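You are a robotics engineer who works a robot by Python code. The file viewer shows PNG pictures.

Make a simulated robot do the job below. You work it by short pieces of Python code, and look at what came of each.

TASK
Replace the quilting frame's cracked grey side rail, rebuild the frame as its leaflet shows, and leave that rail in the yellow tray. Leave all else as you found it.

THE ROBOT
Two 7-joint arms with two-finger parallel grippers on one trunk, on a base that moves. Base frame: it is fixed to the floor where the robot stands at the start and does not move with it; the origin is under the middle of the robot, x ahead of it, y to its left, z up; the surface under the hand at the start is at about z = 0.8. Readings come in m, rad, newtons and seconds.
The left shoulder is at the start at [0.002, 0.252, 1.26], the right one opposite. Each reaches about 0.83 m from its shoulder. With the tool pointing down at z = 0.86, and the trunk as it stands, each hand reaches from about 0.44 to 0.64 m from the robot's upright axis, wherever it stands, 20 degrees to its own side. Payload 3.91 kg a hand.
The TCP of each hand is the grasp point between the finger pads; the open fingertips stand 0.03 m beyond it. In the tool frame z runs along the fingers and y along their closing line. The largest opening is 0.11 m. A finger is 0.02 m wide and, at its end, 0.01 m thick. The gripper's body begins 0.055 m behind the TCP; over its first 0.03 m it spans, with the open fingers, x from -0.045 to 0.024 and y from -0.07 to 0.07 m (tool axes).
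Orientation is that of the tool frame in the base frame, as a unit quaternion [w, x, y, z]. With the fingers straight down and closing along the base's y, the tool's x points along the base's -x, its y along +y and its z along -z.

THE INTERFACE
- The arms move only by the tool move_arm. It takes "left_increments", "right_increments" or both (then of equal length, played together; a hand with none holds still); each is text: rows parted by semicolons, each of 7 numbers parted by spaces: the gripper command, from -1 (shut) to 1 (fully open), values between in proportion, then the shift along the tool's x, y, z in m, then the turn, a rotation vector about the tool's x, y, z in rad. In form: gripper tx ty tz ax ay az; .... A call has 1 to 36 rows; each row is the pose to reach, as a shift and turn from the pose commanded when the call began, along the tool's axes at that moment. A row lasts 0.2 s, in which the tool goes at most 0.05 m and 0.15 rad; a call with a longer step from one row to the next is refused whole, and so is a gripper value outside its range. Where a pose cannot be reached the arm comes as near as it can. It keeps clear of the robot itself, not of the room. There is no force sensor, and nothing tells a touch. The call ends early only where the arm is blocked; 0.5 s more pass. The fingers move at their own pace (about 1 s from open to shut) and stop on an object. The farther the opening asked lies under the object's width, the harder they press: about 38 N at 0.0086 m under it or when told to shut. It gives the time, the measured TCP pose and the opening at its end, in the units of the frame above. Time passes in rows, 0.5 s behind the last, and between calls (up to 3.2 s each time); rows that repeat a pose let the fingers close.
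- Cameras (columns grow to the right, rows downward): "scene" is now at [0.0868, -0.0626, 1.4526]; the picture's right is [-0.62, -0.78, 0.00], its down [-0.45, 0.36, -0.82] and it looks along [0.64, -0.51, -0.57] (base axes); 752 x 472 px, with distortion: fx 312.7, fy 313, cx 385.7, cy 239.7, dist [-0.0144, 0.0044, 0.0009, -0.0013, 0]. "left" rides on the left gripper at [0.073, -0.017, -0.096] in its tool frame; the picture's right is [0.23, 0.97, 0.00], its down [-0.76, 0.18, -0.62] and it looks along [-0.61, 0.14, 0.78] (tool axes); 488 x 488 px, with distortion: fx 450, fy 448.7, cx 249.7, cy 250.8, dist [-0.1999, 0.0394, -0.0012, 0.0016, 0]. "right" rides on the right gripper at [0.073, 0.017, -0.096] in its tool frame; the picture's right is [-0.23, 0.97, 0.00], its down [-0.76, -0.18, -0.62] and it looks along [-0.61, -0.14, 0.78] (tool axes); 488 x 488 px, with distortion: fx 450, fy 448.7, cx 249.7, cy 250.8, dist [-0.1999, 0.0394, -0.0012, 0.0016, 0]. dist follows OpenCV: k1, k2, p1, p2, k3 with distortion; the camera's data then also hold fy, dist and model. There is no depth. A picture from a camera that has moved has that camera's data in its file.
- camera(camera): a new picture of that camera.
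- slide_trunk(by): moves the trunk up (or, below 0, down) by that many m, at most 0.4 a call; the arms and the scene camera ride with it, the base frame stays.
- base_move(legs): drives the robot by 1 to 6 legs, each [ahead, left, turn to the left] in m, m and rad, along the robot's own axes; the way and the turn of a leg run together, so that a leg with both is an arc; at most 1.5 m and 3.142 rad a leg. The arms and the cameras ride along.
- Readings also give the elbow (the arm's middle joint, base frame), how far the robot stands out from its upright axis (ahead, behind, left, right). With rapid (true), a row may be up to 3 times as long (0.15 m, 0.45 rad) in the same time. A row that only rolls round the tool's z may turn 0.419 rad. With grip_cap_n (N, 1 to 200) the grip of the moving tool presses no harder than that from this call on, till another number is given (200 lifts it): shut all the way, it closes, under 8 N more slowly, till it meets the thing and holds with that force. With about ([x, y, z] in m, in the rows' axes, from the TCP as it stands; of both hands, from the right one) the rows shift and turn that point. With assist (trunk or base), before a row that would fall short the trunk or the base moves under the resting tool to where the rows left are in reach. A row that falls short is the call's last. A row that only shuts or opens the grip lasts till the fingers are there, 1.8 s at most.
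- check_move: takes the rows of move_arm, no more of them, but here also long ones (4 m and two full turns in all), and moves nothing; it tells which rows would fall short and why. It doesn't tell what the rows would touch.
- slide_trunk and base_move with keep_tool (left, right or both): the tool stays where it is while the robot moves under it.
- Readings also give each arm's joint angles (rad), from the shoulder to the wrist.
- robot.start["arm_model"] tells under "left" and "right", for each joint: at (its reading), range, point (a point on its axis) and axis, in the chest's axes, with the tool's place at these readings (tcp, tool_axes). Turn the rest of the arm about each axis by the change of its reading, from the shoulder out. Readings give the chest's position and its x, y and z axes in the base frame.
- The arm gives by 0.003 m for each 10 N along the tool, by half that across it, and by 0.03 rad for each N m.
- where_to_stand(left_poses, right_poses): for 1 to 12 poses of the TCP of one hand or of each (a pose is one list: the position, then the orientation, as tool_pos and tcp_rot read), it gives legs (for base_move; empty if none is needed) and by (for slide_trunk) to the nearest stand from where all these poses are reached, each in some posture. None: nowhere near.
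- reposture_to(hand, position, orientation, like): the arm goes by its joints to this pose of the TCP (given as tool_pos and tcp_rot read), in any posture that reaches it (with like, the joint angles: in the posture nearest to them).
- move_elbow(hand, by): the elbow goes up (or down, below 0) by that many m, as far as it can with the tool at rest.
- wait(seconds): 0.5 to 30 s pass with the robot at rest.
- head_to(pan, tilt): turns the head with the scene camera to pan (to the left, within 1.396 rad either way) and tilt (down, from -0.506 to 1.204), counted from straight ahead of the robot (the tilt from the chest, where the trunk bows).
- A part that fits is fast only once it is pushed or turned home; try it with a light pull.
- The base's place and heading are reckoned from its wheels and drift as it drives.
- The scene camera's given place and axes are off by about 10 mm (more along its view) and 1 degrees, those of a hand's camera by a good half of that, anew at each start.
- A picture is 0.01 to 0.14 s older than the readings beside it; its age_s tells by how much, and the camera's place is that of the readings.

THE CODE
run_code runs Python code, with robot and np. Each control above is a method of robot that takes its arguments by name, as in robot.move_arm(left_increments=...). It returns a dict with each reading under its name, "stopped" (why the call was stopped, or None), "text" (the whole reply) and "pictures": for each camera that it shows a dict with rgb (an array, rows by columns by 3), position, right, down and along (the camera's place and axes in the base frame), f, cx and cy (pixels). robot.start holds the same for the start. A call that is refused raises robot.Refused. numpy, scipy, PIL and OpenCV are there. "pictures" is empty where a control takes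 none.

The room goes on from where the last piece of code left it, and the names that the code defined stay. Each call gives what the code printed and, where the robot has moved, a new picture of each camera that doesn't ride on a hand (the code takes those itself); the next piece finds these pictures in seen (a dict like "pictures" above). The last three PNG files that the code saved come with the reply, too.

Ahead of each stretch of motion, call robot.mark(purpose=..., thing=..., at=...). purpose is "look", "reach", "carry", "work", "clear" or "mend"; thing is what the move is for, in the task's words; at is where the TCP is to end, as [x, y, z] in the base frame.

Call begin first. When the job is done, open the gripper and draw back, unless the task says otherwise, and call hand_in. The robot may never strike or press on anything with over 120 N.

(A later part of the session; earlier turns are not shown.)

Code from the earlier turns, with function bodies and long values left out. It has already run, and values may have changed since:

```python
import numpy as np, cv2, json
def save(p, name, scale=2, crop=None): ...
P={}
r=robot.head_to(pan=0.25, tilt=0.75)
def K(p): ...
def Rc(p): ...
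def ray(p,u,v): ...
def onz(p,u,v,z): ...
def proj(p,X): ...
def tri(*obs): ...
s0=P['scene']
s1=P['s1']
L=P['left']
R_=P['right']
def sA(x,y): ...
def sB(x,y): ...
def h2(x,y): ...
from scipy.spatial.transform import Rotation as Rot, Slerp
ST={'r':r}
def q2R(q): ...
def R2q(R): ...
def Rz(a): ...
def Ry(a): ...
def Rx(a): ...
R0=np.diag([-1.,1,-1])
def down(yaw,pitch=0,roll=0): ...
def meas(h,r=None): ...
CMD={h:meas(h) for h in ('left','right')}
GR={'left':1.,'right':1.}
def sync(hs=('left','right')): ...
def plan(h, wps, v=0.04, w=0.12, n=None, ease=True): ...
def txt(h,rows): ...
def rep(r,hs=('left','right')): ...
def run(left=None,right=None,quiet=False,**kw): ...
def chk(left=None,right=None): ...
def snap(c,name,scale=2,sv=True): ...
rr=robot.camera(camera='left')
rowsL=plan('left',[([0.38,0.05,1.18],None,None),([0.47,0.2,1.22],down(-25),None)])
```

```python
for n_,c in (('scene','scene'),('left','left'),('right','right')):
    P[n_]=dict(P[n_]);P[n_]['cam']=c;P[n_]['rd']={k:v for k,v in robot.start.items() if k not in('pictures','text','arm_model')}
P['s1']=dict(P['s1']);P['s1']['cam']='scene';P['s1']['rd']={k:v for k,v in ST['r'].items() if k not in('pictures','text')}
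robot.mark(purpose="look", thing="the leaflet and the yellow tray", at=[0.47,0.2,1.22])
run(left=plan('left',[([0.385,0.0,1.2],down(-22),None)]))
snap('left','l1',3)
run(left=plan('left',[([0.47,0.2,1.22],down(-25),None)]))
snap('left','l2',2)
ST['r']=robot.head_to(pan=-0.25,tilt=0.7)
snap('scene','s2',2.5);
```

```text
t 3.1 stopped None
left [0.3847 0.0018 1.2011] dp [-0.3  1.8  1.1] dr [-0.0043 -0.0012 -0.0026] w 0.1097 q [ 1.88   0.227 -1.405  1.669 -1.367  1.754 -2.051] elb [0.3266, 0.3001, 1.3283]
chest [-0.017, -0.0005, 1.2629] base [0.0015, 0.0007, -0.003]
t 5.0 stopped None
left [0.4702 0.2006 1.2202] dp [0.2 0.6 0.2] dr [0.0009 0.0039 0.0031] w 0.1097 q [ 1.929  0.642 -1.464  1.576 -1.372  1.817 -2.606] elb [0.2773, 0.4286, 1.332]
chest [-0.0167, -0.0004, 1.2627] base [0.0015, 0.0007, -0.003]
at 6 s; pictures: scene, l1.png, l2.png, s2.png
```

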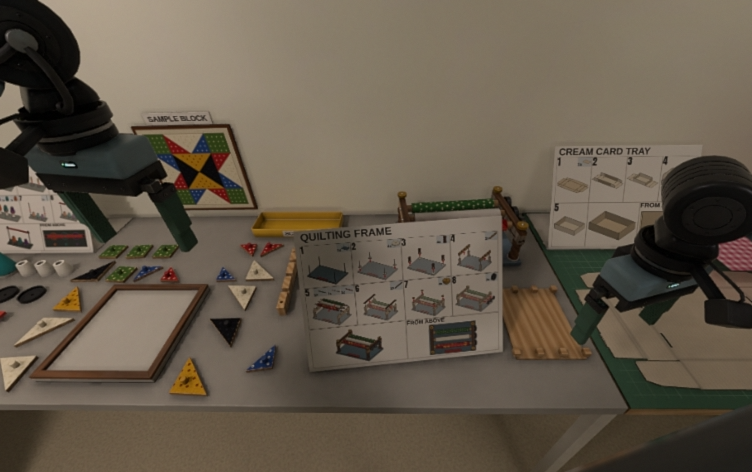

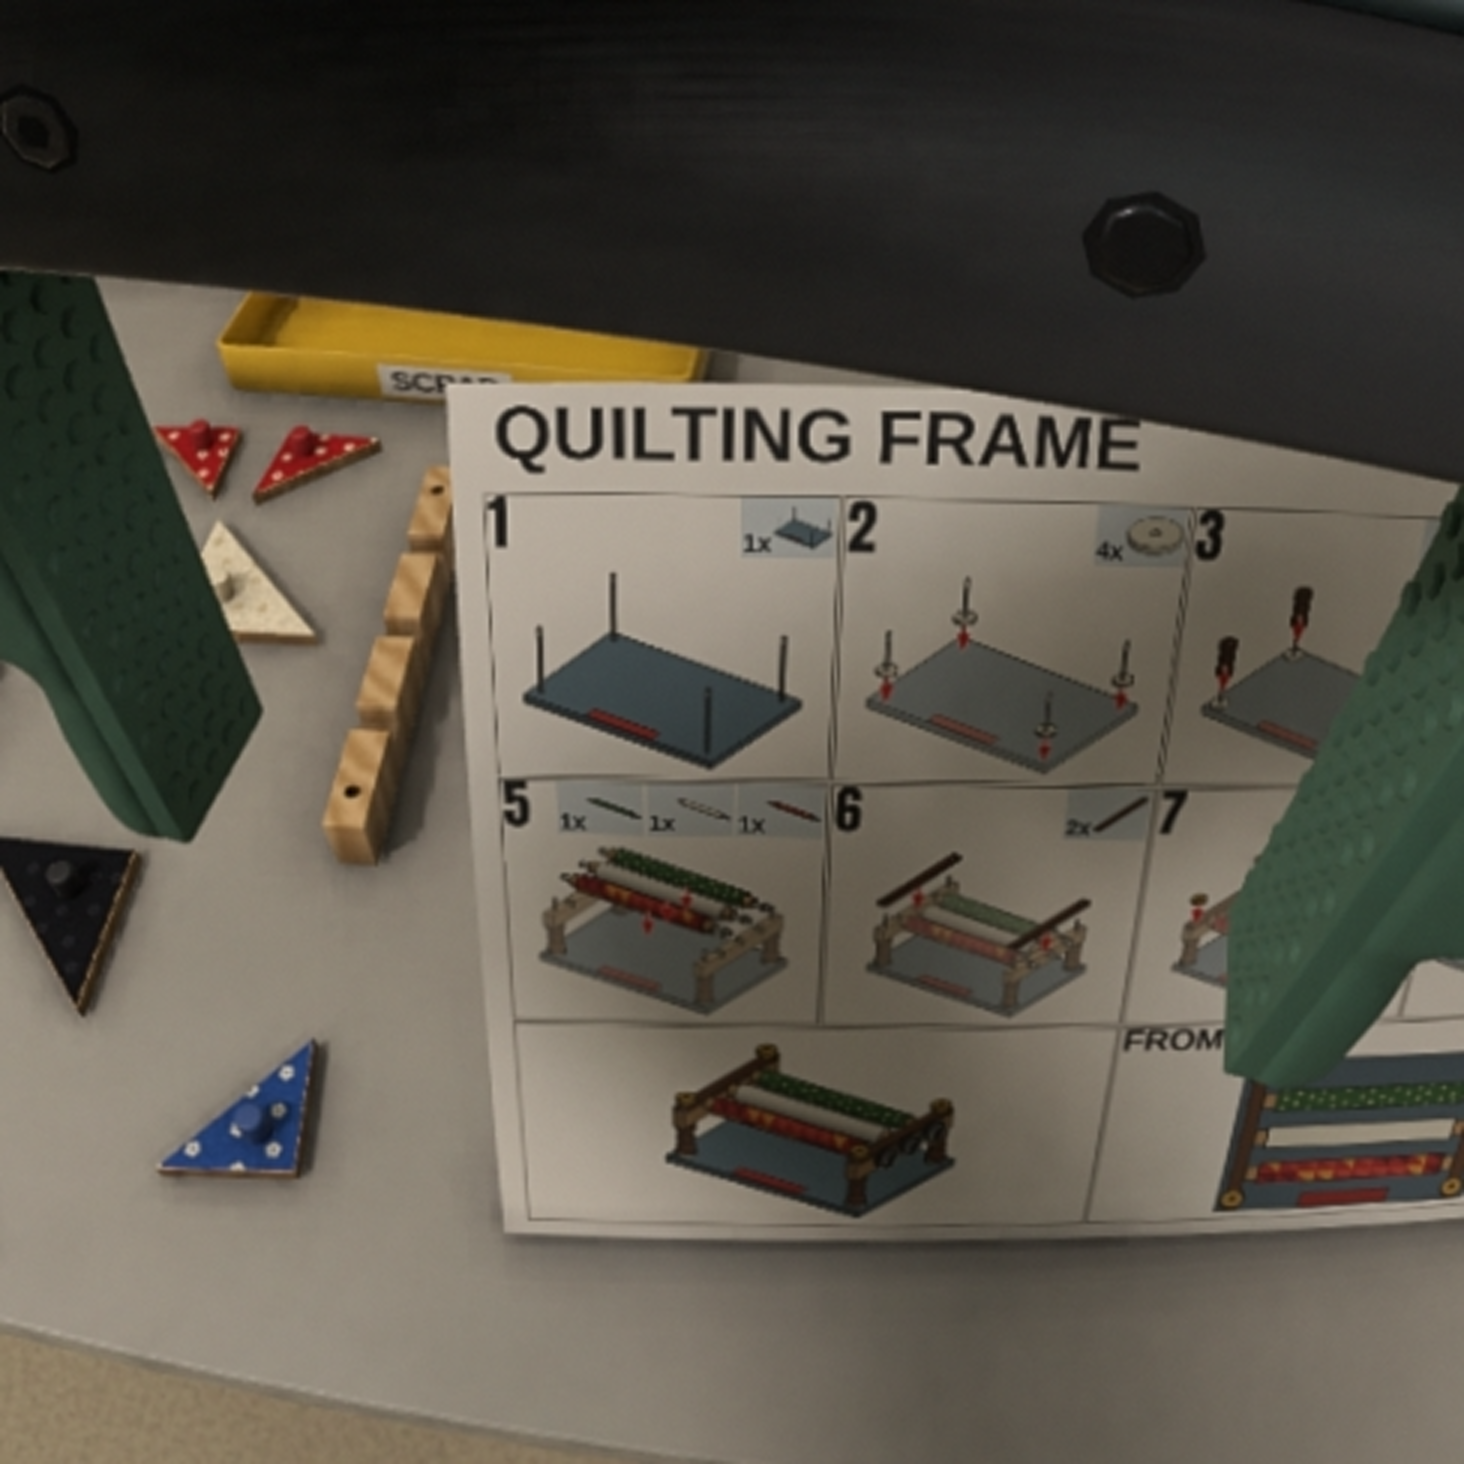

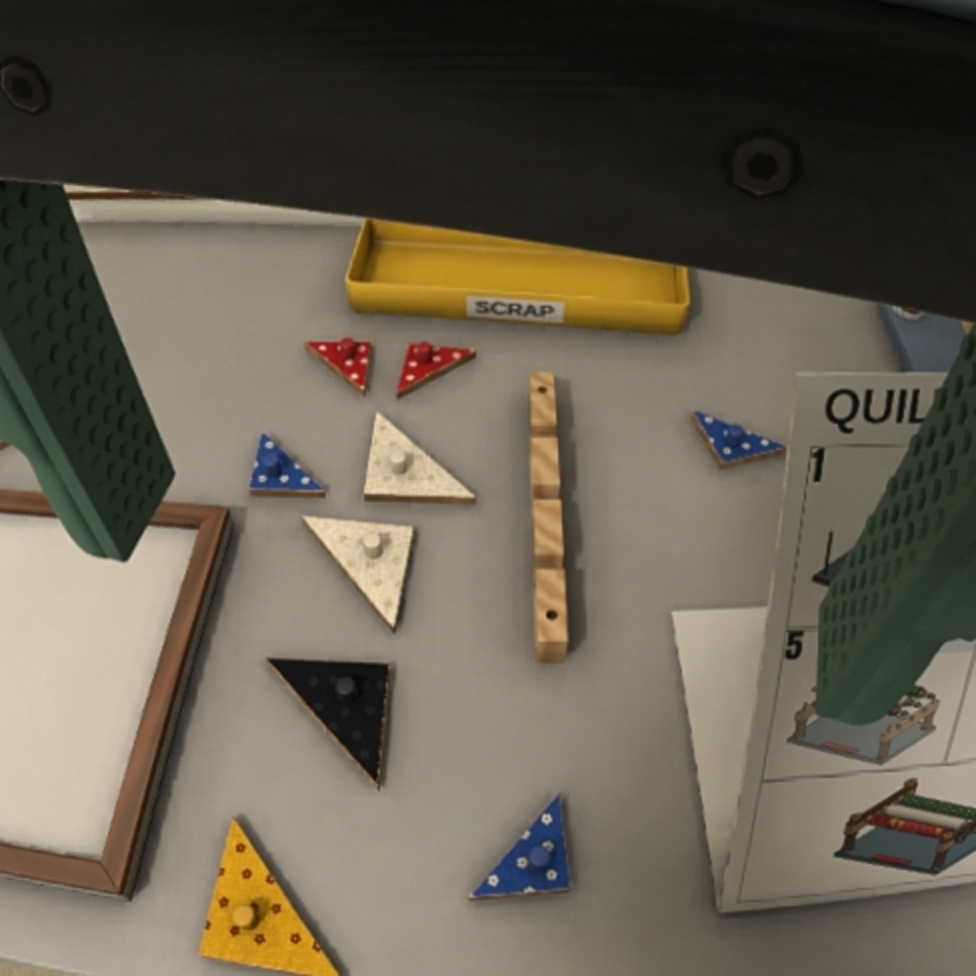

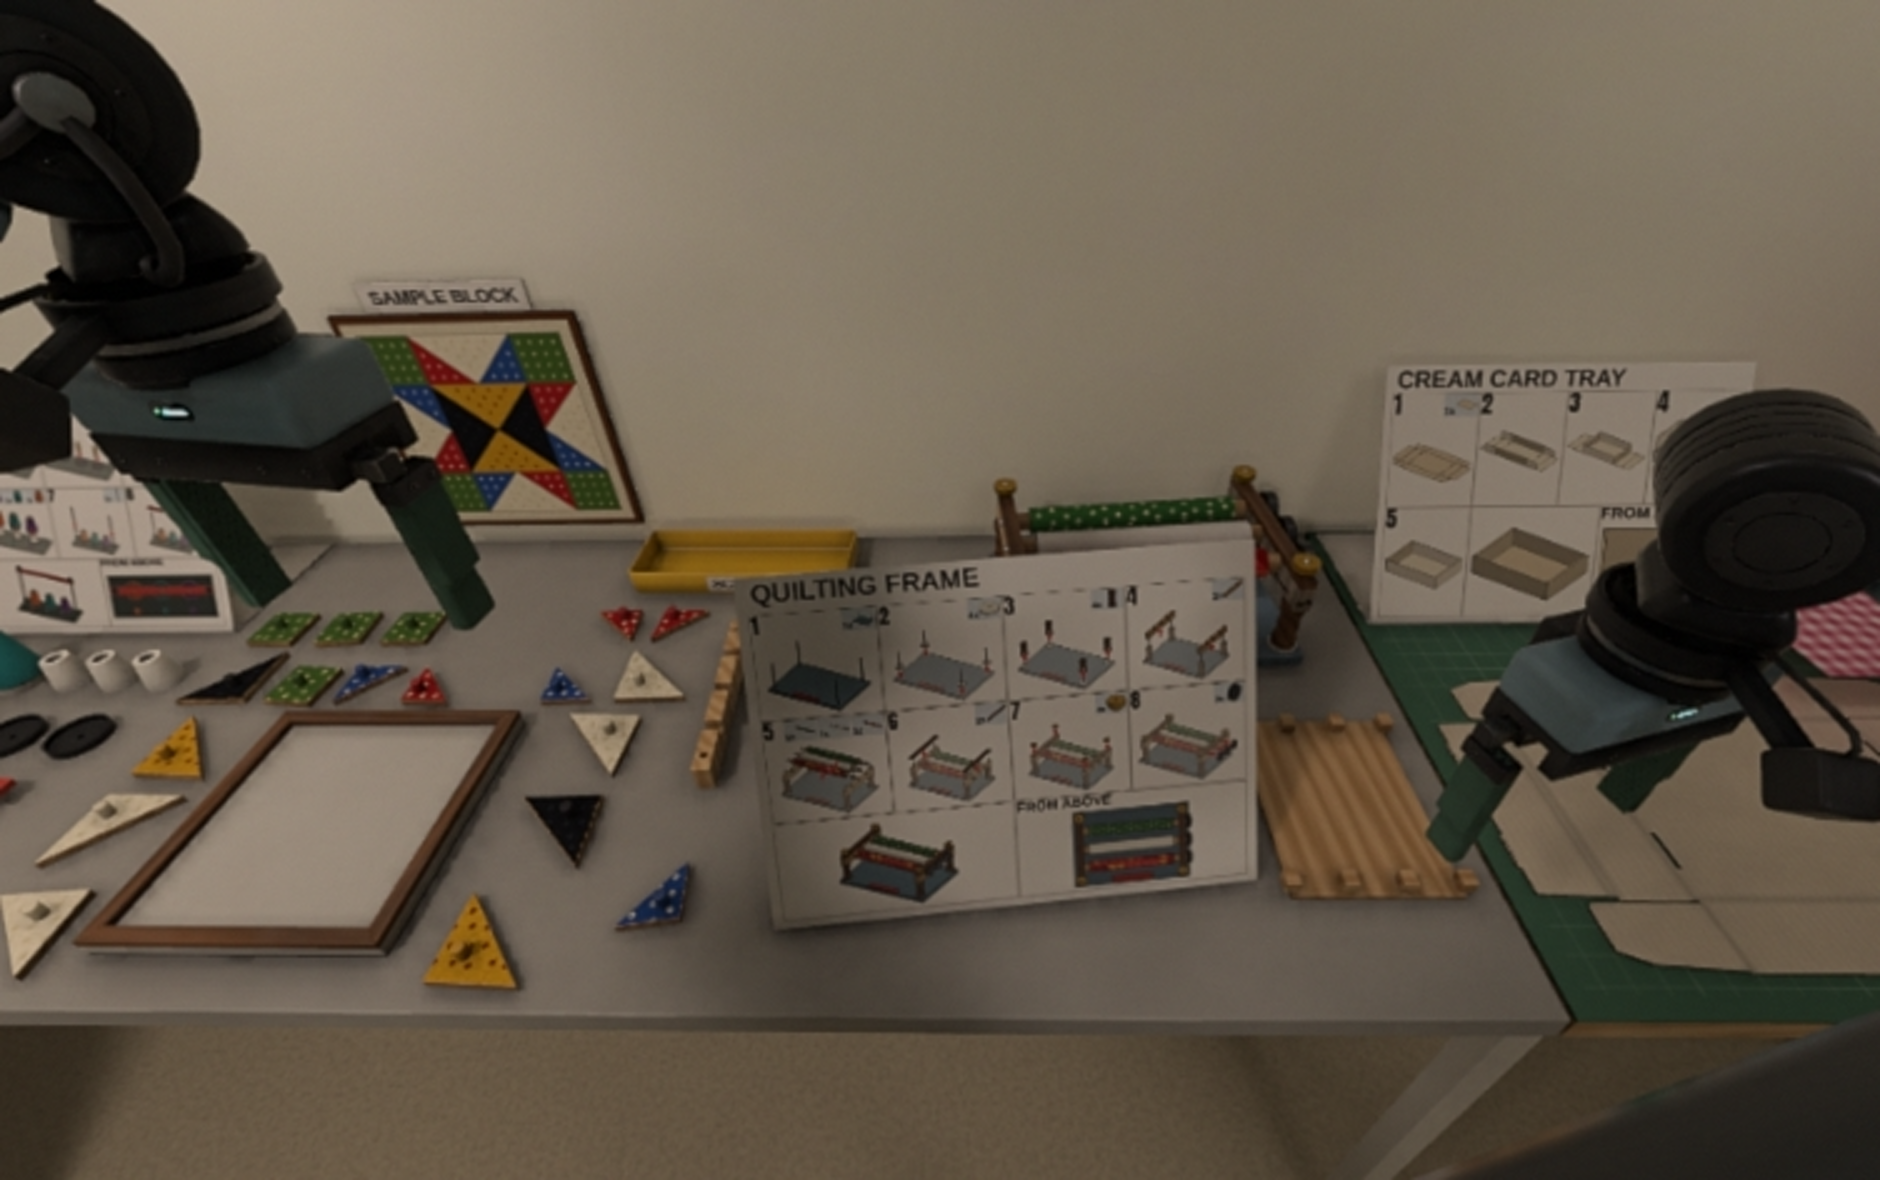

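```python
robot.mark(purpose="look", thing="the room for the base at the table", at=[0.47,0.2,1.22])
ST['r']=robot.head_to(pan=-0.25,tilt=1.2)
snap('scene','s3',2.5);
print(ST['r']['stands out'])
```

```text
[0.522, 0.28, 0.498, 0.654]
at 8 s; pictures: scene, s3.png
```

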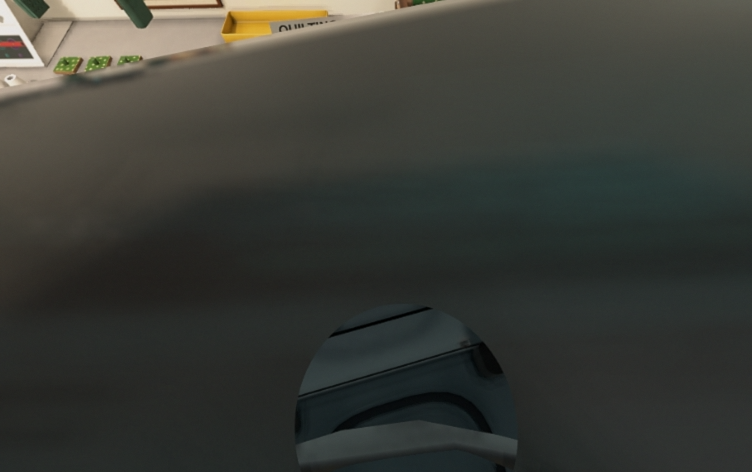

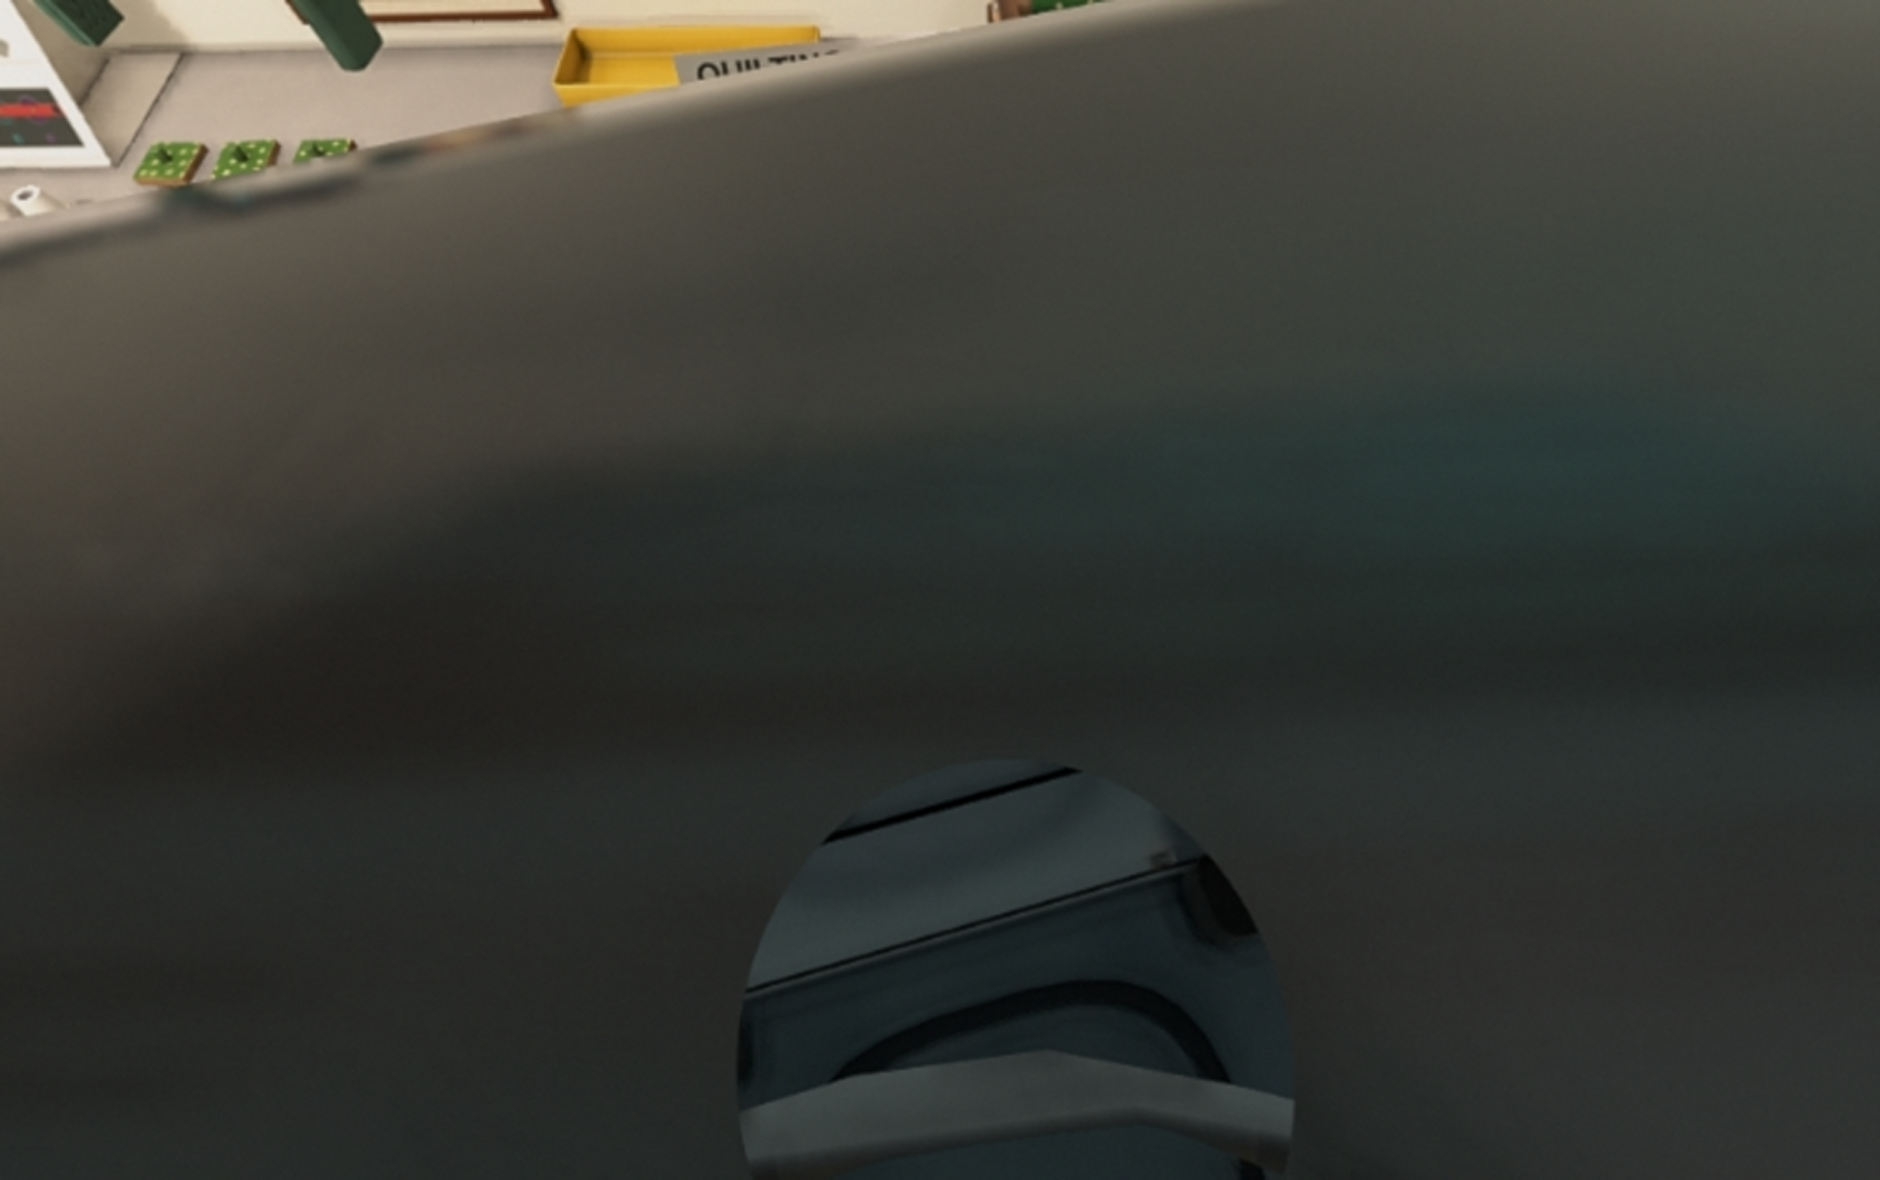

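```python
from scipy.optimize import least_squares
from scipy.sparse import lil_matrix
OBS={}
def add(pic,scale,rot=False,off=(0,0),**pts):
    for n,(x,y) in pts.items():
        u=(x+.5)/scale-.5+off[0];v=(y+.5)/scale-.5+off[1]
        if rot: u=487-u;v=487-v
        OBS.setdefault(n,{})[pic]=(u,v)
add('l1',3,True,lfTL=(447,384),lfBL=(504,1233),b1=(315,1040),b2=(157,1170),b3=(298,1174),k1=(81,1012),k2=(139,851),hN=(351,791),hF=(436,490),r1=(380,438),r2=(254,497),c1=(220,520),c2=(318,637),trFL=(219,345))
add('l2',2,True,lfTL=(797,374),lfBL=(720,911),b1=(560,793),b2=(470,897),b3=(569,889),k1=(379,786),k2=(390,663),k3=(267,658),hN=(551,615),hF=(542,390),r1=(476,350),r2=(398,394),c1=(379,411),c2=(475,497),c3=(364,495),d1=(303,516),d2=(414,526),d3=(394,628),y1=(235,817),y2=(201,954),f1=(230,508),f2=(128,895),trFL=(347,280),trFR=(689,305))
add('left',3,True,lfBL=(424,945),b1=(330,698),b3=(252,820),hN=(467,476),d1=(285,309),d2=(404,355),d3=(290,457),k2=(250,486))
add('s2',2.5,lfTL=(733,577),lfBL=(775,930),lfBR=(1256,880),lfTR=(1254,538),b1=(688,864),b2=(615,928),b3=(686,921),k1=(577,864),k2=(604,793),k3=(526,795),hN=(705,755),c1=(636,651),c2=(683,698),c3=(613,697),d1=(570,712),d2=(641,714),d3=(612,773),y1=(475,894),y2=(425,984),f1=(523,711),f2=(383,947),pN1=(1294,879),pN2=(1350,878),pN3=(1410,878),pN4=(1468,878),pF2=(1289,721),pF3=(1337,721),pF4=(1385,720),kFL=(1005,485),kFR=(1244,472),kNR=(1306,562),trFL=(629,571),r1=(709,612),r2=(652,638))
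add('scene',5,off=(140,190),pN1=(1386,858),pN2=(1481,818),pN3=(1570,782),pN4=(1662,745),pF2=(1312,564),pF3=(1394,538),pF4=(1471,512),lfBR=(1328,886),lfTR=(1147,255),kFR=(1129,125),kNR=(1269,268),kFL=(668,255),hN=(40,1074),b1=(45,1362))
add('scene',2,d1=(127,824),d2=(216,795),d3=(190,865),k2=(182,895),k3=(78,935),c2=(267,757),f1=(57,843))
add('s1',4,off=(380,150),pN1=(1085,1078),pN2=(1222,1135),pN3=(1368,1203),pF2=(1181,793),pF3=(1302,838),pF4=(1428,886),lfBR=(1003,1043),lfBL=(139,738),lfTR=(1275,428),kFR=(1267,294),kNR=(1361,512),hN=(110,452),b1=(47,594),c2=(104,356),c3=(10,327),d2=(37,365))
add('right',2,pN1=(629,306),pN2=(515,299),pN3=(399,297),pN4=(287,297),pF1=(585,597),pF2=(496,594),pF3=(407,591),pF4=(319,588),lfBR=(679,312))
CAL={c:np.zeros(6) for c in('scene','left','right')}
STN={}  # stance corrections
PT={};PC={}
for p in P.values(): p.setdefault('stance',0)
CUR={'stance':0}
def cpose(p,cal=None,stn=None,pc=None):
    c=(cal or CAL)[p['cam']];R=Rc(p);o=np.array(p['position'])+R@c[:3];R=R@Rot.from_rotvec(c[3:]).as_matrix()
    if pc is not None: o=o+pc[:3];R=Rot.from_rotvec(pc[3:]).as_matrix()@R
    s=(stn if stn is not None else STN).get(p['stance'])
    if s is not None:
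        Q=Rot.from_rotvec([0,0,s[2]]).as_matrix();o=Q@o+np.array([s[0],s[1],0]);R=Q@R
    return o,R
def pr(p,X,o,R):
    c=(np.atleast_2d(X)-o)@R;x=c[:,0]/c[:,2];y=c[:,1]/c[:,2];k1,k2,p1,p2,k3=p['dist'];r2=x*x+y*y;f=1+k1*r2+k2*r2*r2
    return np.stack([p['f']*(x*f+2*p1*x*y+p2*(r2+2*x*x))+p['cx'],p['fy']*(y*f+p1*(r2+2*y*y)+2*p2*x*y)+p['cy']],1)
def proj(p,X):
    p=P[p] if isinstance(p,str) else p
    return pr(p,np.array(X,float),*cpose(p))
def ray(p,u,v):
    p=P[p] if isinstance(p,str) else p
    n=cv2.undistortPointsIter(np.array([[[u,v]]],float),K(p),np.array(p['dist'],float),None,None,(3,50,1e-10))[0,0]
    o,R=cpose(p);d=R@np.array([n[0],n[1],1.]); return o,d/np.linalg.norm(d)
EXTRA=[]
def BA(verbose=True,sig_pose=(0.0004,0.001)):
    names=[n for n,o in OBS.items() if len(o)>=2];pics=sorted({k for n in names for k in OBS[n]})
    sts=sorted({P[k]['stance'] for k in pics}-{CUR['stance']})
    cams=['scene','left','right']
    X0=np.array([tri(*[(k,*uv) for k,uv in OBS[n].items()])[0] for n in names])
    x0=np.r_[np.concatenate([CAL[c] for c in cams]),np.concatenate([STN.get(s,np.zeros(3)) for s in sts]) if sts else [],np.zeros(6*len(pics)),X0.ravel()]
    idx={k:[i for i,n in enumerate(names) if k in OBS[n]] for k in pics};uv={k:np.array([OBS[names[i]][k] for i in idx[k]]) for k in pics}
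    a=18;b=a+3*len(sts);c=b+6*len(pics)
    def un(x): return {cc:x[6*i:6*i+6] for i,cc in enumerate(cams)},{s:x[a+3*i:a+3*i+3] for i,s in enumerate(sts)},x[b:c].reshape(-1,6),x[c:].reshape(-1,3)
    def res(x,det=False):
        cal,stn,pc,X=un(x);out=[];D={}
        for j,k in enumerate(pics):
            e=pr(P[k],X[idx[k]],*cpose(P[k],cal,stn,pc[j]))-uv[k];D[k]=e;e=e/0.6;m=np.linalg.norm(e,axis=1,keepdims=True)
            out.append((e/(1+(m/2.5)**2)**.25).ravel())
        if det: return D
        out.append((pc/np.r_[[sig_pose[0]]*3,[sig_pose[1]]*3]).ravel())
        out+= [cal['scene']/np.r_[.007,.007,.012,[.012]*3],cal['left']/np.r_[.004,.004,.006,[.007]*3],cal['right']/np.r_[.004,.004,.006,[.007]*3]]
        out+=[stn[s]/np.array([.03,.03,.05]) for s in sts]
        Xd=dict(zip(names,X))
        for f in EXTRA: out.append(np.atleast_1d(f(cal,Xd)))
        return np.concatenate(out)
    s=least_squares(res,x0,x_scale=0.001,max_nfev=25)
    cal,stn,pc,X=un(s.x);CAL.update({k:v.copy() for k,v in cal.items()});STN.clear();STN.update({k:v.copy() for k,v in stn.items()});PT.update(dict(zip(names,X)));PC.update(dict(zip(pics,pc)))
    C=np.linalg.inv(s.jac.T@s.jac);sd=np.sqrt(np.diag(C));D=res(s.x,True)
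    BA.sd=dict(zip(names,sd[c:].reshape(-1,3)))
    if verbose:
        for i,cc in enumerate(cams): print(cc,(CAL[cc]*1000).round(1),'+-',(sd[6*i:6*i+6]*1000).round(1))
        print(STN)
        for k in pics: print(k,'rms %.2f'%np.sqrt((D[k]**2).mean()),(PC[k]*1000).round(1),[(names[i],e.round(1).tolist()) for i,e in zip(idx[k],D[k]) if np.linalg.norm(e)>1.6])
BA()
for n,X in PT.items(): print(n,X,(BA.sd[n]*1000).round(1))
```

```text
scene [-3.3  7.9  4.7  9.6 -7.9 25.5] +- [1.8 3.2 2.8 2.8 2.8 2.4]
left [-1.6  0.5  4.   1.8  9.8 -6.3] +- [1.9 2.7 3.3 3.4 3.4 2.7]
right [-2.3  2.6 -7.1 -5.9 -2.6 -2.1] +- [3.3 2.8 4.4 5.8 6.2 4.9]
{}
l1 rms 0.22 [ 0.  -0.   0.1  0.1 -0.3  0.2] []
l2 rms 0.20 [ 0.  -0.  -0.1 -0.   0.2 -0. ] []
left rms 0.33 [-0.   0.  -0.  -0.   0.1  0. ] []
right rms 0.25 [-0.  -0.   0.  -0.1 -0.1  0. ] []
s1 rms 0.29 [ 0.  -0.   0.   0.3 -0.  -0.5] []
s2 rms 0.44 [ 0.1  0.1 -0.  -0.1 -0.1  0.7] [('b3', [-1.7, -0.4])]
scene rms 0.40 [-0.1  0.   0.   0.1  0.2 -0.3] [('d3', [0.4, 1.6])]
lfTL [0.6164 0.0411 1.0638] [1.9 1.8 4. ]
lfBL [0.4674 0.0655 0.8045] [1.7 1.8 4.2]
b1 [0.5526 0.1358 0.8066] [1.8 1.9 4.2]
b2 [0.5047 0.1969 0.8061] [1.9 2.  4.5]
b3 [0.4991 0.1427 0.8022] [1.8 1.9 4.2]
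k1 [0.5774 0.2362 0.8045] [2.2 2.2 4.7]
k2 [0.6537 0.2189 0.8059] [2.2 2.2 4.5]
hN [0.6566 0.1172 0.828 ] [2.  2.  4.3]
hF [0.8402 0.0786 0.8299] [3.7 2.4 5.3]
r1 [0.9151 0.1138 0.8067] [4.4 2.6 5.6]
r2 [0.8784 0.1822 0.8071] [4.1 2.6 5.5]
c1 [0.862  0.1992 0.8081] [4.  2.6 5.5]
c2 [0.7721 0.1425 0.8033] [2.9 2.3 4.9]
trFL [0.9931 0.2081 0.8314] [5.4 2.9 5.8]
k3 [0.6735 0.2944 0.8035] [2.8 2.6 5.2]
c3 [0.7847 0.219  0.8093] [4.1 2.5 6. ]
d1 [0.7765 0.2634 0.8066] [2.8 2.6 4.8]
d2 [0.7533 0.1888 0.806 ] [2.5 2.4 4.6]
d3 [0.6797 0.2131 0.8029] [2.3 2.3 4.6]
y1 [0.5724 0.3208 0.8047] [2.6 2.6 5.9]
y2 [0.4987 0.3456 0.8015] [2.2 2.6 5.6]
f1 [0.7874 0.3129 0.8138] [3.7 2.9 5.5]
f2 [0.5333 0.3811 0.8143] [2.5 3.  5.9]
lfBR [ 0.3985 -0.3464  0.808 ] [3.7 3.5 6.5]
lfTR [ 0.5536 -0.3767  1.0594] [10.3  8.2  8.9]
pN1 [ 0.3838 -0.3688  0.8221] [3.5 3.6 6.3]
pN2 [ 0.3709 -0.4162  0.821 ] [3.4 4.  6.5]
pN3 [ 0.3585 -0.4649  0.8194] [3.4 4.6 6.8]
pN4 [ 0.344  -0.5108  0.8242] [3.6 5.4 7.9]
pF2 [ 0.5423 -0.4653  0.8205] [5.6 4.9 7.1]
pF3 [ 0.5274 -0.512   0.8221] [5.6 5.5 7.3]
pF4 [ 0.5135 -0.5586  0.8231] [5.7 6.3 7.7]
kFL [ 0.9245 -0.277   0.9127] [52.  15.  33.2]
kFR [ 0.8238 -0.5528  0.9416] [21.8 16.4 15.1]
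kNR [ 0.6411 -0.5172  0.9423] [14.4 13.4 13.2]
at 8 s; pictures: none, as the robot has not moved
```

```python
def U(x,y,s=2.5): return ((x+.5)/s-.5,(y+.5)/s-.5)
def UH(x,y,s=2): return (487-((x+.5)/s-.5),487-((y+.5)/s-.5))
e1=onz('s2',*U(100,1011),0.8);e2=onz('s2',*U(1560,1020),0.8);w1=onz('s2',*U(400,541),.8);w2=onz('s2',*U(950,537),.8)
th=np.degrees(np.arctan2(-(e1-e2)[0],(e1-e2)[1]));print(e1,e2,w1,w2,th)
T=Rz(th)
def tb(X): return T.T@np.array(X)
print('edge',tb(e1),tb(e2),'wall',tb(w1),tb(w2))
for n in ['lfTL','lfBL','lfBR','lfTR','hN','hF','trFL','pN1','pN4','pF4','kFL','kFR','kNR']: print(n,tb(PT[n]))
print('trFR',tb(onz('l2',*UH(689,305),.83)),'stand back',tb(onz('l2',*UH(671,610),.8)),'blue',tb(onz('l2',*UH(735,437),.815)))
# leg
for uv in [(1445,1036),(1500,1036),(1543,1036),(1345,1172),(1400,1172)]:
    o,d=ray('s2',*U(*uv));o=tb(o);d=tb(d)
    print(uv,[ (o+d*(u-o[0])/d[0]).round(3) for u in (0.39,0.44)])
AM=robot.start['arm_model']
def fk(h,q,full=False):
    m=AM[h];R=np.eye(3);t=np.zeros(3);pts=[];ax=[]
    for i in range(7):
        p=R@np.array(m['point'][i])+t;a=R@np.array(m['axis'][i]);a=a/np.linalg.norm(a);pts.append(p);ax.append(a)
        Q=Rot.from_rotvec(a*(q[i]-m['at'][i])).as_matrix();R=Q@R;t=Q@(t-p)+p
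    tcp=R@np.array(m['tcp'])+t;Rt=R@np.array(m['tool_axes']).T
    return (tcp,Rt,np.array(pts),np.array(ax)) if full else (tcp,Rt)
r=ST['r'];cp=np.array(r['chest position']);cR=np.array(r['chest axes']).T
for h in('left','right'):
    t,Rt,pts,ax=fk(h,r[h+'_joint angles'],True);print(cp+cR@t,r[h+'_tool_pos']);print((cR@pts.T).T+cp)
qq=np.array(AM['left']['at']);
for e in (0.035,0.2,0.4,0.6):
    qq[3]=e;t,Rt,pts,ax=fk('left',qq,True);print(e,np.linalg.norm(pts[5]-pts[1]),np.linalg.norm(t-pts[5]))
```

```text
[0.5467 0.5975 0.8   ] [ 0.2331 -0.5101  0.8   ] [1.2155 0.5523 0.8   ] [ 0.991  -0.2176  0.8   ] -15.810586504717888
edge [0.3632 0.7239 0.8   ] [ 0.3632 -0.4273  0.8   ] wall [1.019  0.8626 0.8   ] [1.0128 0.0606 0.8   ]
lfTL [0.5818 0.2074 1.0638]
lfBL [0.4319 0.1904 0.8045]
lfBR [ 0.4778 -0.2247  0.808 ]
lfTR [ 0.6353 -0.2116  1.0594]
hN [0.5998 0.2917 0.828 ]
hF [0.787  0.3046 0.8299]
trFL [0.8988 0.4708 0.8314]
pN1 [ 0.4697 -0.2502  0.8221]
pN4 [ 0.4702 -0.3978  0.8242]
pF4 [ 0.6462 -0.3975  0.8231]
kFL [ 0.965  -0.0147  0.9127]
kFR [ 0.9432 -0.3075  0.9416]
kNR [ 0.7577 -0.323   0.9423]
trFR [0.8944 0.1874 0.83  ] stand back [0.6247 0.2118 0.8   ] blue [0.7663 0.1594 0.815 ]
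(1445, 1036) [array([ 0.39 , -0.388,  0.702]), array([ 0.44 , -0.457,  0.574])]
(1500, 1036) [array([ 0.39 , -0.435,  0.702]), array([ 0.44 , -0.513,  0.574])]
(1543, 1036) [array([ 0.39 , -0.472,  0.702]), array([ 0.44 , -0.556,  0.575])]
(1345, 1172) [array([ 0.39 , -0.413,  0.312]), array([ 0.44 , -0.486,  0.117])]
(1400, 1172) [array([ 0.39 , -0.477,  0.313]), array([ 0.44 , -0.562,  0.118])]
[0.4703 0.199  1.2207] [0.4698, 0.2002, 1.2204]
[[0.0032 0.1816 1.2603]
 [0.0032 0.2516 1.2603]
 [0.0809 0.3114 1.2792]
 [0.2788 0.427  1.3304]
 [0.3561 0.3661 1.36  ]
 [0.4706 0.1989 1.4107]
 [0.4705 0.1989 1.3557]]
[ 0.2775 -0.3979  1.0726] [0.2778, -0.3971, 1.0725]
[[ 0.0032 -0.1824  1.2603]
 [ 0.0032 -0.2524  1.2603]
 [ 0.003  -0.3522  1.2573]
 [ 0.0324 -0.5851  1.2511]
 [ 0.1248 -0.5402  1.2546]
 [ 0.2776 -0.3979  1.2625]
 [ 0.2775 -0.3979  1.2075]]
0.035 0.6409624057774196 0.19006046406341323
0.2 0.6428073412289498 0.19006046406341323
0.4 0.639191647148599 0.19006046406341323
0.6 0.6291996609127289 0.19006046406341326
at 8 s; pictures: none, as the robot has not moved
```

```python
for z in (0.83,0.94,1.05):
    for x in np.arange(0.58,0.86,0.03):
        w=robot.where_to_stand(right_poses=[[float(x),-0.252,z]+R2q(down(0))])
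        print(z,round(x,2),w['text'].replace('\n',' | '))
for x in (0.66,0.72,0.8):
    chk(right=[(np.array([x,-0.252,0.94]),down(0),1)])
```

```text
0.83 0.58 legs: [] | by: -0.2
0.83 0.61 legs: [[0.075, 0.0, 0.0]] | by: -0.1
0.83 0.64 legs: [[0.075, 0.0, 0.0]] | by: -0.2
0.83 0.67 legs: [[0.15, 0.0, 0.0]] | by: -0.1
0.83 0.7 legs: [[0.15, 0.0, 0.0]] | by: -0.1
0.83 0.73 legs: [[0.15, 0.0, 0.0]] | by: -0.2
0.83 0.76 legs: [[0.225, 0.0, 0.0]] | by: -0.1
0.83 0.79 legs: [[0.225, 0.0, 0.0]] | by: -0.2
0.83 0.82 legs: [[0.3, 0.0, 0.0]] | by: -0.1
0.83 0.85 legs: [[0.3, 0.0, 0.0]] | by: -0.1
0.94 0.58 legs: [] | by: -0.2
0.94 0.61 legs: [[0.075, 0.0, 0.0]] | by: -0.1
0.94 0.64 legs: [[0.075, 0.0, 0.0]] | by: -0.1
0.94 0.67 legs: [[0.15, 0.0, 0.0]] | by: -0.1
0.94 0.7 legs: [[0.15, 0.0, 0.0]] | by: -0.1
0.94 0.73 legs: [[0.15, 0.0, 0.0]] | by: -0.2
0.94 0.76 legs: [[0.225, 0.0, 0.0]] | by: -0.1
0.94 0.79 legs: [[0.225, 0.0, 0.0]] | by: -0.1
0.94 0.82 legs: [[0.3, 0.0, 0.0]] | by: -0.1
0.94 0.85 legs: [[0.3, 0.0, 0.0]] | by: -0.1
1.05 0.58 legs: [[0.075, 0.0, 0.0]] | by: 0.0
1.05 0.61 legs: [[0.075, 0.0, 0.0]] | by: -0.1
1.05 0.64 legs: [[0.075, 0.0, 0.0]] | by: -0.1
1.05 0.67 legs: [[0.15, 0.0, 0.0]] | by: 0.0
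1.05 0.7 legs: [[0.15, 0.0, 0.0]] | by: -0.1
1.05 0.73 legs: [[0.225, 0.0, 0.0]] | by: 0.0
1.05 0.76 legs: [[0.225, 0.0, 0.0]] | by: -0.1
1.05 0.79 legs: [[0.225, 0.0, 0.0]] | by: -0.1
1.05 0.82 legs: [[0.3, 0.0, 0.0]] | by: 0.0
1.05 0.85 legs: [[0.3, 0.0, 0.0]] | by: -0.1
right hand would fall short: row 1 (row 1: the arm is stretched; short by 0.029 m and 0.0 rad; the last pose is in reach with the trunk moved by -0.15 m; with assist the robot looks for a place from which the rows are in reach)
right hand would fall short: row 1 (row 1: the arm is stretched; short by 0.092 m and 0.0 rad; the last pose is in reach with the trunk moved by -0.25 m; with assist the robot looks for a place from which the rows are in reach)
right hand would fall short: row 1 (row 1: the arm is stretched; short by 0.173 m and 0.0 rad; no clear posture reaches the last pose from here; it does with the base 0.2 m ahead and 0.0 to the left and the trunk moved by -0.15; with assist the robot looks for a place from which the rows are in reach)
at 8 s; pictures: scene
```

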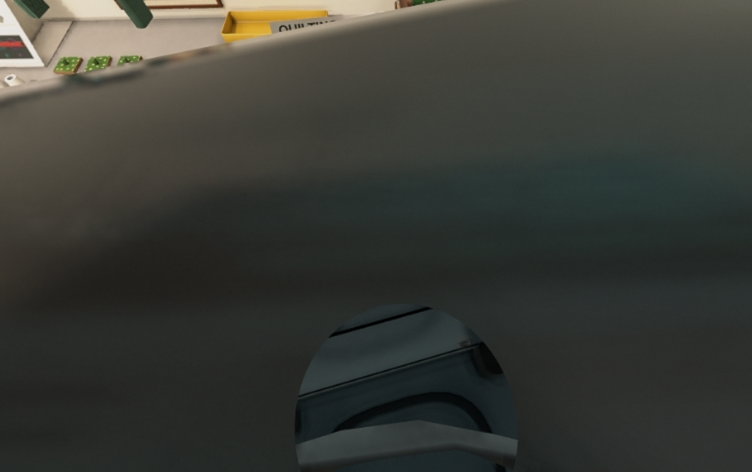

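```python
rows=plan('right',[([0.27,-0.42,1.12],down(105,25),None)],w=0.135)
c=chk(right=rows)
if 'every row' in c['text']:
    robot.mark(purpose="look", thing="the gap between the trunk and the table edge", at=[0.27,-0.42,1.12])
    run(right=rows)
    snap('right','r1',2.5)
```

```text
every row is in reach
t 11.1 stopped None
right [ 0.2685 -0.4197  1.1193] dp [-1.5  0.3 -0.7] dr [-0.0033 -0.0039 -0.004 ] w 0.1102 q [-0.133  1.316  0.534  2.07   1.923 -1.84  -1.307] elb [0.0097, -0.5779, 1.1886]
chest [-0.0177, 0.0007, 1.2624] base [0.0015, 0.0007, -0.003]
at 11 s; pictures: scene, r1.png
```

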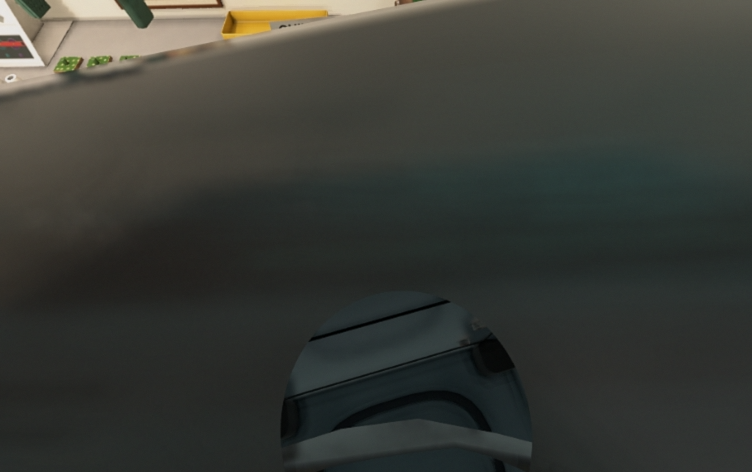

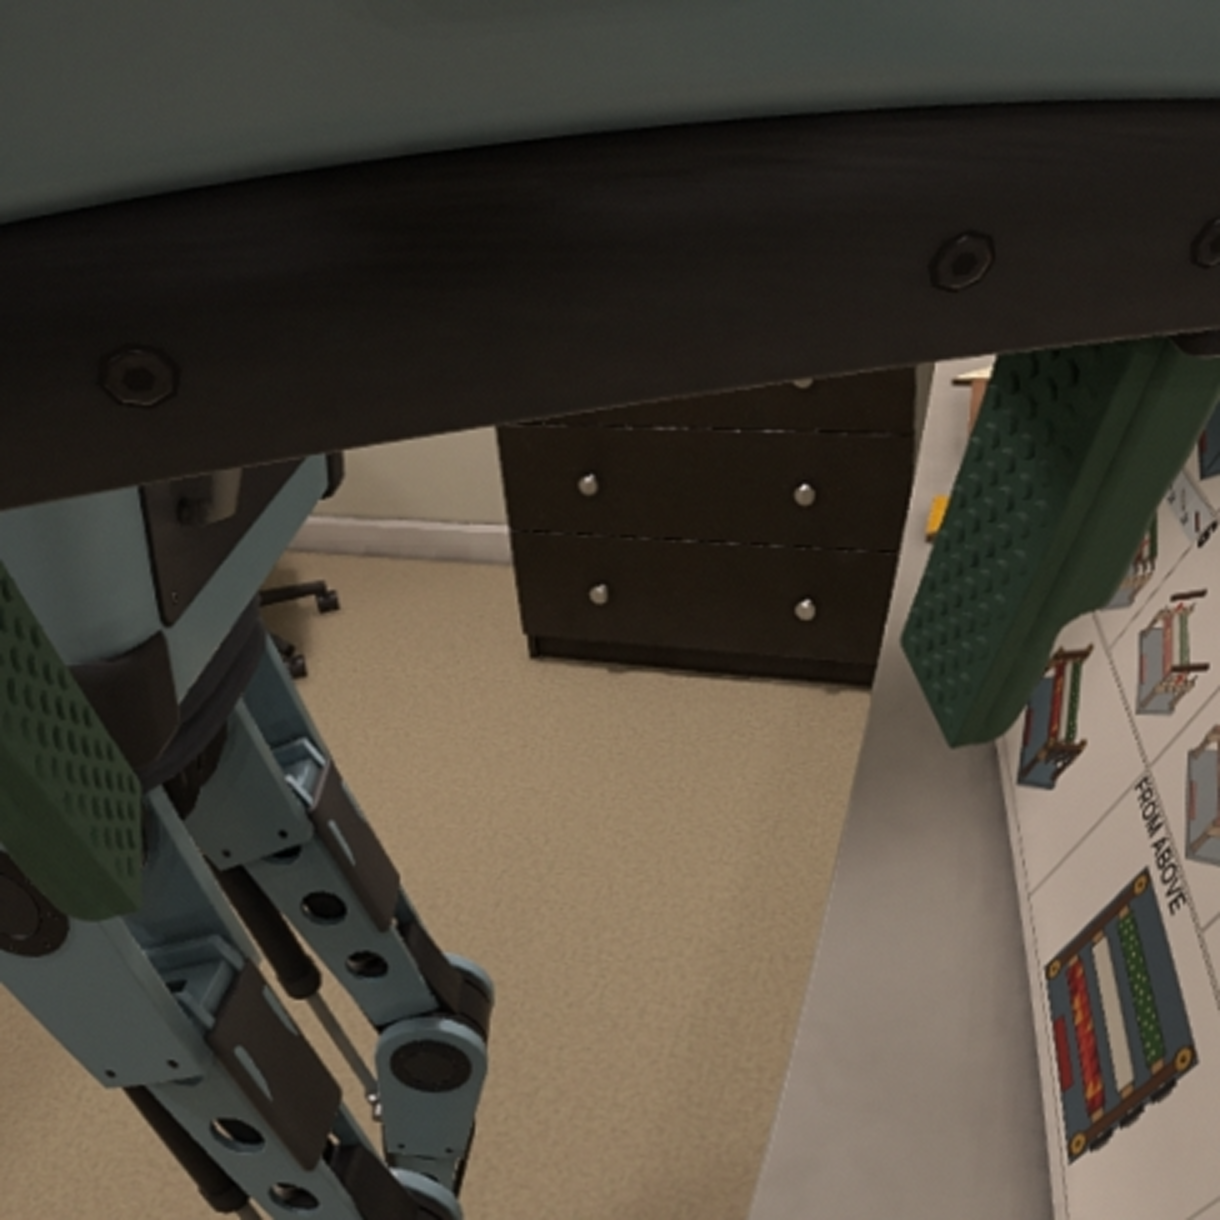

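```python
def sym(a,b):
    o,d1=ray('r1',*UH(*a,2.5));o,d2=ray('r1',*UH(*b,2.5));M=np.diag([1,-1,1.])
    t=np.linalg.lstsq(np.stack([d1,-M@d2],1),M@o-o,rcond=None)[0];return o+t[0]*d1,o+t[1]*d2
for a,b in [((250,963),(314,818)),((205,1040),(330,768)),((340,1097),(390,932)),((312,1168),(400,875))]: print(sym(a,b))
def ony(p,u,v,y):
    o,d=ray(p,u,v);return o+d*(y-o[1])/d[1]
for uv in [(343,470),(300,530),(258,600),(265,630),(325,765),(400,880),(450,955),(493,990)]:
    print(uv,[ony('r1',*UH(*uv,2.5),y).round(3) for y in (0.0,0.06,0.12)])
print([tb(onz('r1',*UH(*uv,2.5),0.8)) for uv in [(752,1210),(850,790),(930,400)]])
save(np.rot90(P['r1']['rgb'],2)[290:488,390:488],'a.png',7)
```

```text
Traceback (most recent call last):
  File "code12", line 5, in <module>
    for a,b in [((250,963),(314,818)),((205,1040),(330,768)),((340,1097),(390,932)),((312,1168),(400,875))]: print(sym(a,b))
                                                                                                                   ~~~^^^^^
  File "code12", line 3, in sym
    o,d1=ray('r1',*UH(*a,2.5));o,d2=ray('r1',*UH(*b,2.5));M=np.diag([1,-1,1.])
         ~~~^^^^^^^^^^^^^^^^^^
  File "code8", line 39, in ray
    o,R=cpose(p);d=R@np.array([n[0],n[1],1.]); return o,d/np.linalg.norm(d)
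        ~~~~~^^^
  File "code8", line 26, in cpose
    s=(stn if stn is not None else STN).get(p['stance'])
                                            ~^^^^^^^^^^
KeyError: 'stance'
at 11 s; pictures: none, as the robot has not moved
```

```python
def snap(c,name,scale=2,sv=True):
    r=robot.camera(camera=c);p=dict(r['pictures'][c]);p['cam']=c;p['rd']={k:v for k,v in ST['r'].items() if k not in('pictures','text')};p['stance']=CUR['stance']
    P[name]=p
    if sv: save(p if c=='scene' else np.rot90(p['rgb'],2),name+'.png',scale)
    return p
P['r1']['stance']=0
for a,b in [((250,963),(314,818)),((205,1040),(330,768)),((340,1097),(390,932)),((312,1168),(400,875))]: print(sym(a,b))
def ony(p,u,v,y):
    o,d=ray(p,u,v);return o+d*(y-o[1])/d[1]
for uv in [(343,470),(300,530),(258,600),(265,630),(325,765),(400,880),(450,955),(493,990)]:
    print(uv,[ony('r1',*UH(*uv,2.5),y).round(3) for y in (0.0,0.06,0.12)])
print([tb(onz('r1',*UH(*uv,2.5),0.8)) for uv in [(752,1210),(850,790),(930,400)]])
save(np.rot90(np.rot90(P['r1']['rgb'],2)[290:488,390:488],1),'a.png',7)
```

```text
(array([ 0.0109, -0.0709,  0.7126]), array([0.0133, 0.0709, 0.7113]))
(array([ 0.0032, -0.1324,  0.7136]), array([0.0089, 0.1323, 0.7102]))
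(array([ 0.0425, -0.0774,  0.5966]), array([0.0449, 0.0774, 0.5956]))
(array([ 0.0396, -0.1363,  0.602 ]), array([0.0421, 0.1363, 0.601 ]))
(343, 470) [array([0.108, 0.   , 0.99 ]), array([0.089, 0.06 , 0.969]), array([0.069, 0.12 , 0.948])]
(300, 530) [array([0.078, 0.   , 0.959]), array([0.055, 0.06 , 0.934]), array([0.032, 0.12 , 0.909])]
(258, 600) [array([0.045, 0.   , 0.919]), array([0.019, 0.06 , 0.889]), array([-0.008,  0.12 ,  0.86 ])]
(265, 630) [array([0.045, 0.   , 0.9  ]), array([0.018, 0.06 , 0.868]), array([-0.008,  0.12 ,  0.836])]
(325, 765) [array([0.061, 0.   , 0.806]), array([0.036, 0.06 , 0.764]), array([0.011, 0.12 , 0.722])]
(400, 880) [array([0.09 , 0.   , 0.715]), array([0.069, 0.06 , 0.662]), array([0.047, 0.12 , 0.61 ])]
(450, 955) [array([0.112, 0.   , 0.648]), array([0.093, 0.06 , 0.588]), array([0.073, 0.12 , 0.528])]
(493, 990) [array([0.136, 0.   , 0.614]), array([0.119, 0.06 , 0.55 ]), array([0.103, 0.12 , 0.486])]
[array([ 0.3623, -0.1993,  0.8   ]), array([0.3603, 0.0629, 0.8   ]), array([0.3615, 0.762 , 0.8   ])]
at 11 s; pictures: a.png
```

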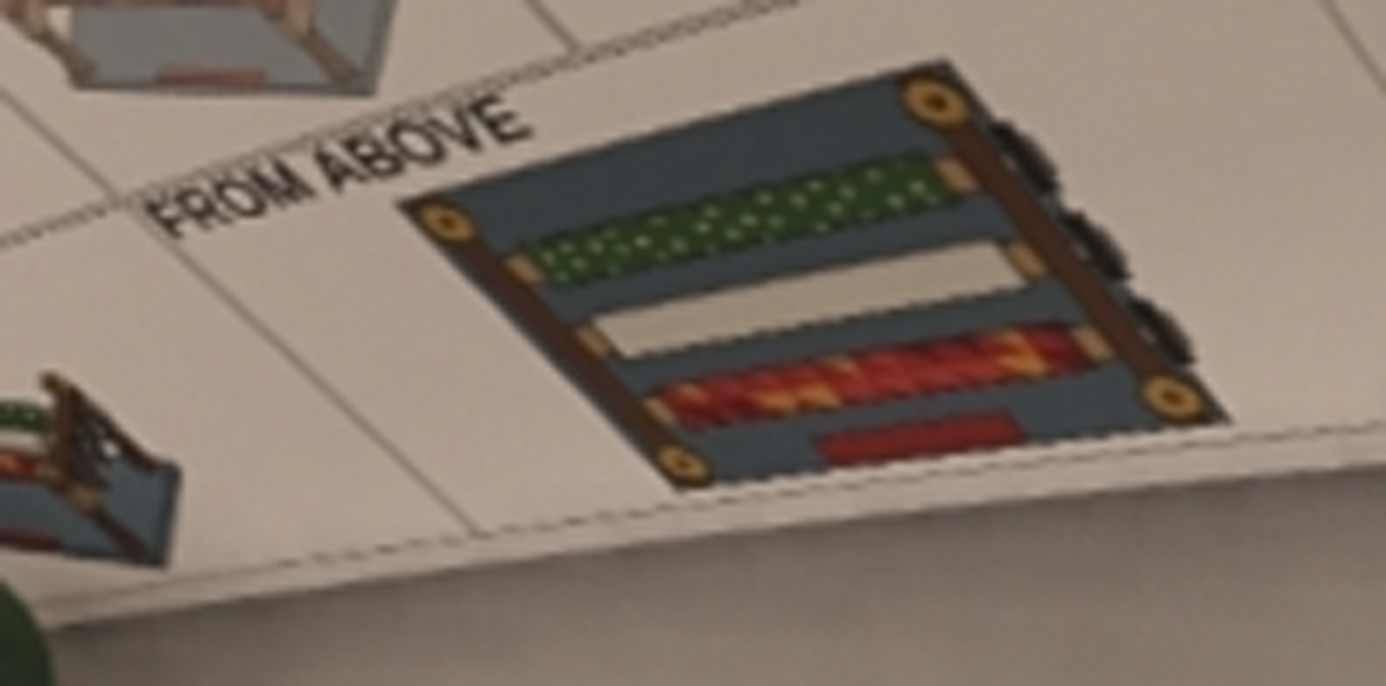

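```python
rowsA=plan('right',[([0.28,-0.37,1.13],down(35,15),None)],w=0.135)
robot.mark(purpose="reach", thing="the quilting frame's knobs", at=[0.225,-0.39,1.17])
run(right=rowsA)
snap('right','r2',3)
rowsB=plan('right',[([0.225,-0.39,1.17],down(-35),None)],w=0.135)
c=chk(right=rowsB)
if 'every row' in c['text']:
    run(right=rowsB); snap('right','r3',2)
```

```text
t 13.8 stopped None
right [ 0.278  -0.3707  1.1308] dp [-2.  -0.7  0.8] dr [ 0.     -0.0033  0.0037] w 0.1102 q [-0.206  1.389  0.637  2.424  1.637 -1.639  0.164] elb [0.0138, -0.5863, 1.2106]
chest [-0.0181, -0.0001, 1.2624] base [0.0015, 0.0007, -0.003]
every row is in reach
t 16.3 stopped None
right [ 0.2247 -0.3909  1.17  ] dp [-0.3 -0.9  0. ] dr [ 0.0051 -0.0037  0.0015] w 0.1102 q [-0.145  1.452  0.745  2.431  1.866 -1.958  1.47 ] elb [0.0227, -0.5871, 1.2344]
chest [-0.0183, -0.0003, 1.2624] base [0.0015, 0.0007, -0.003]
at 16 s; pictures: scene, r2.png, r3.png
```

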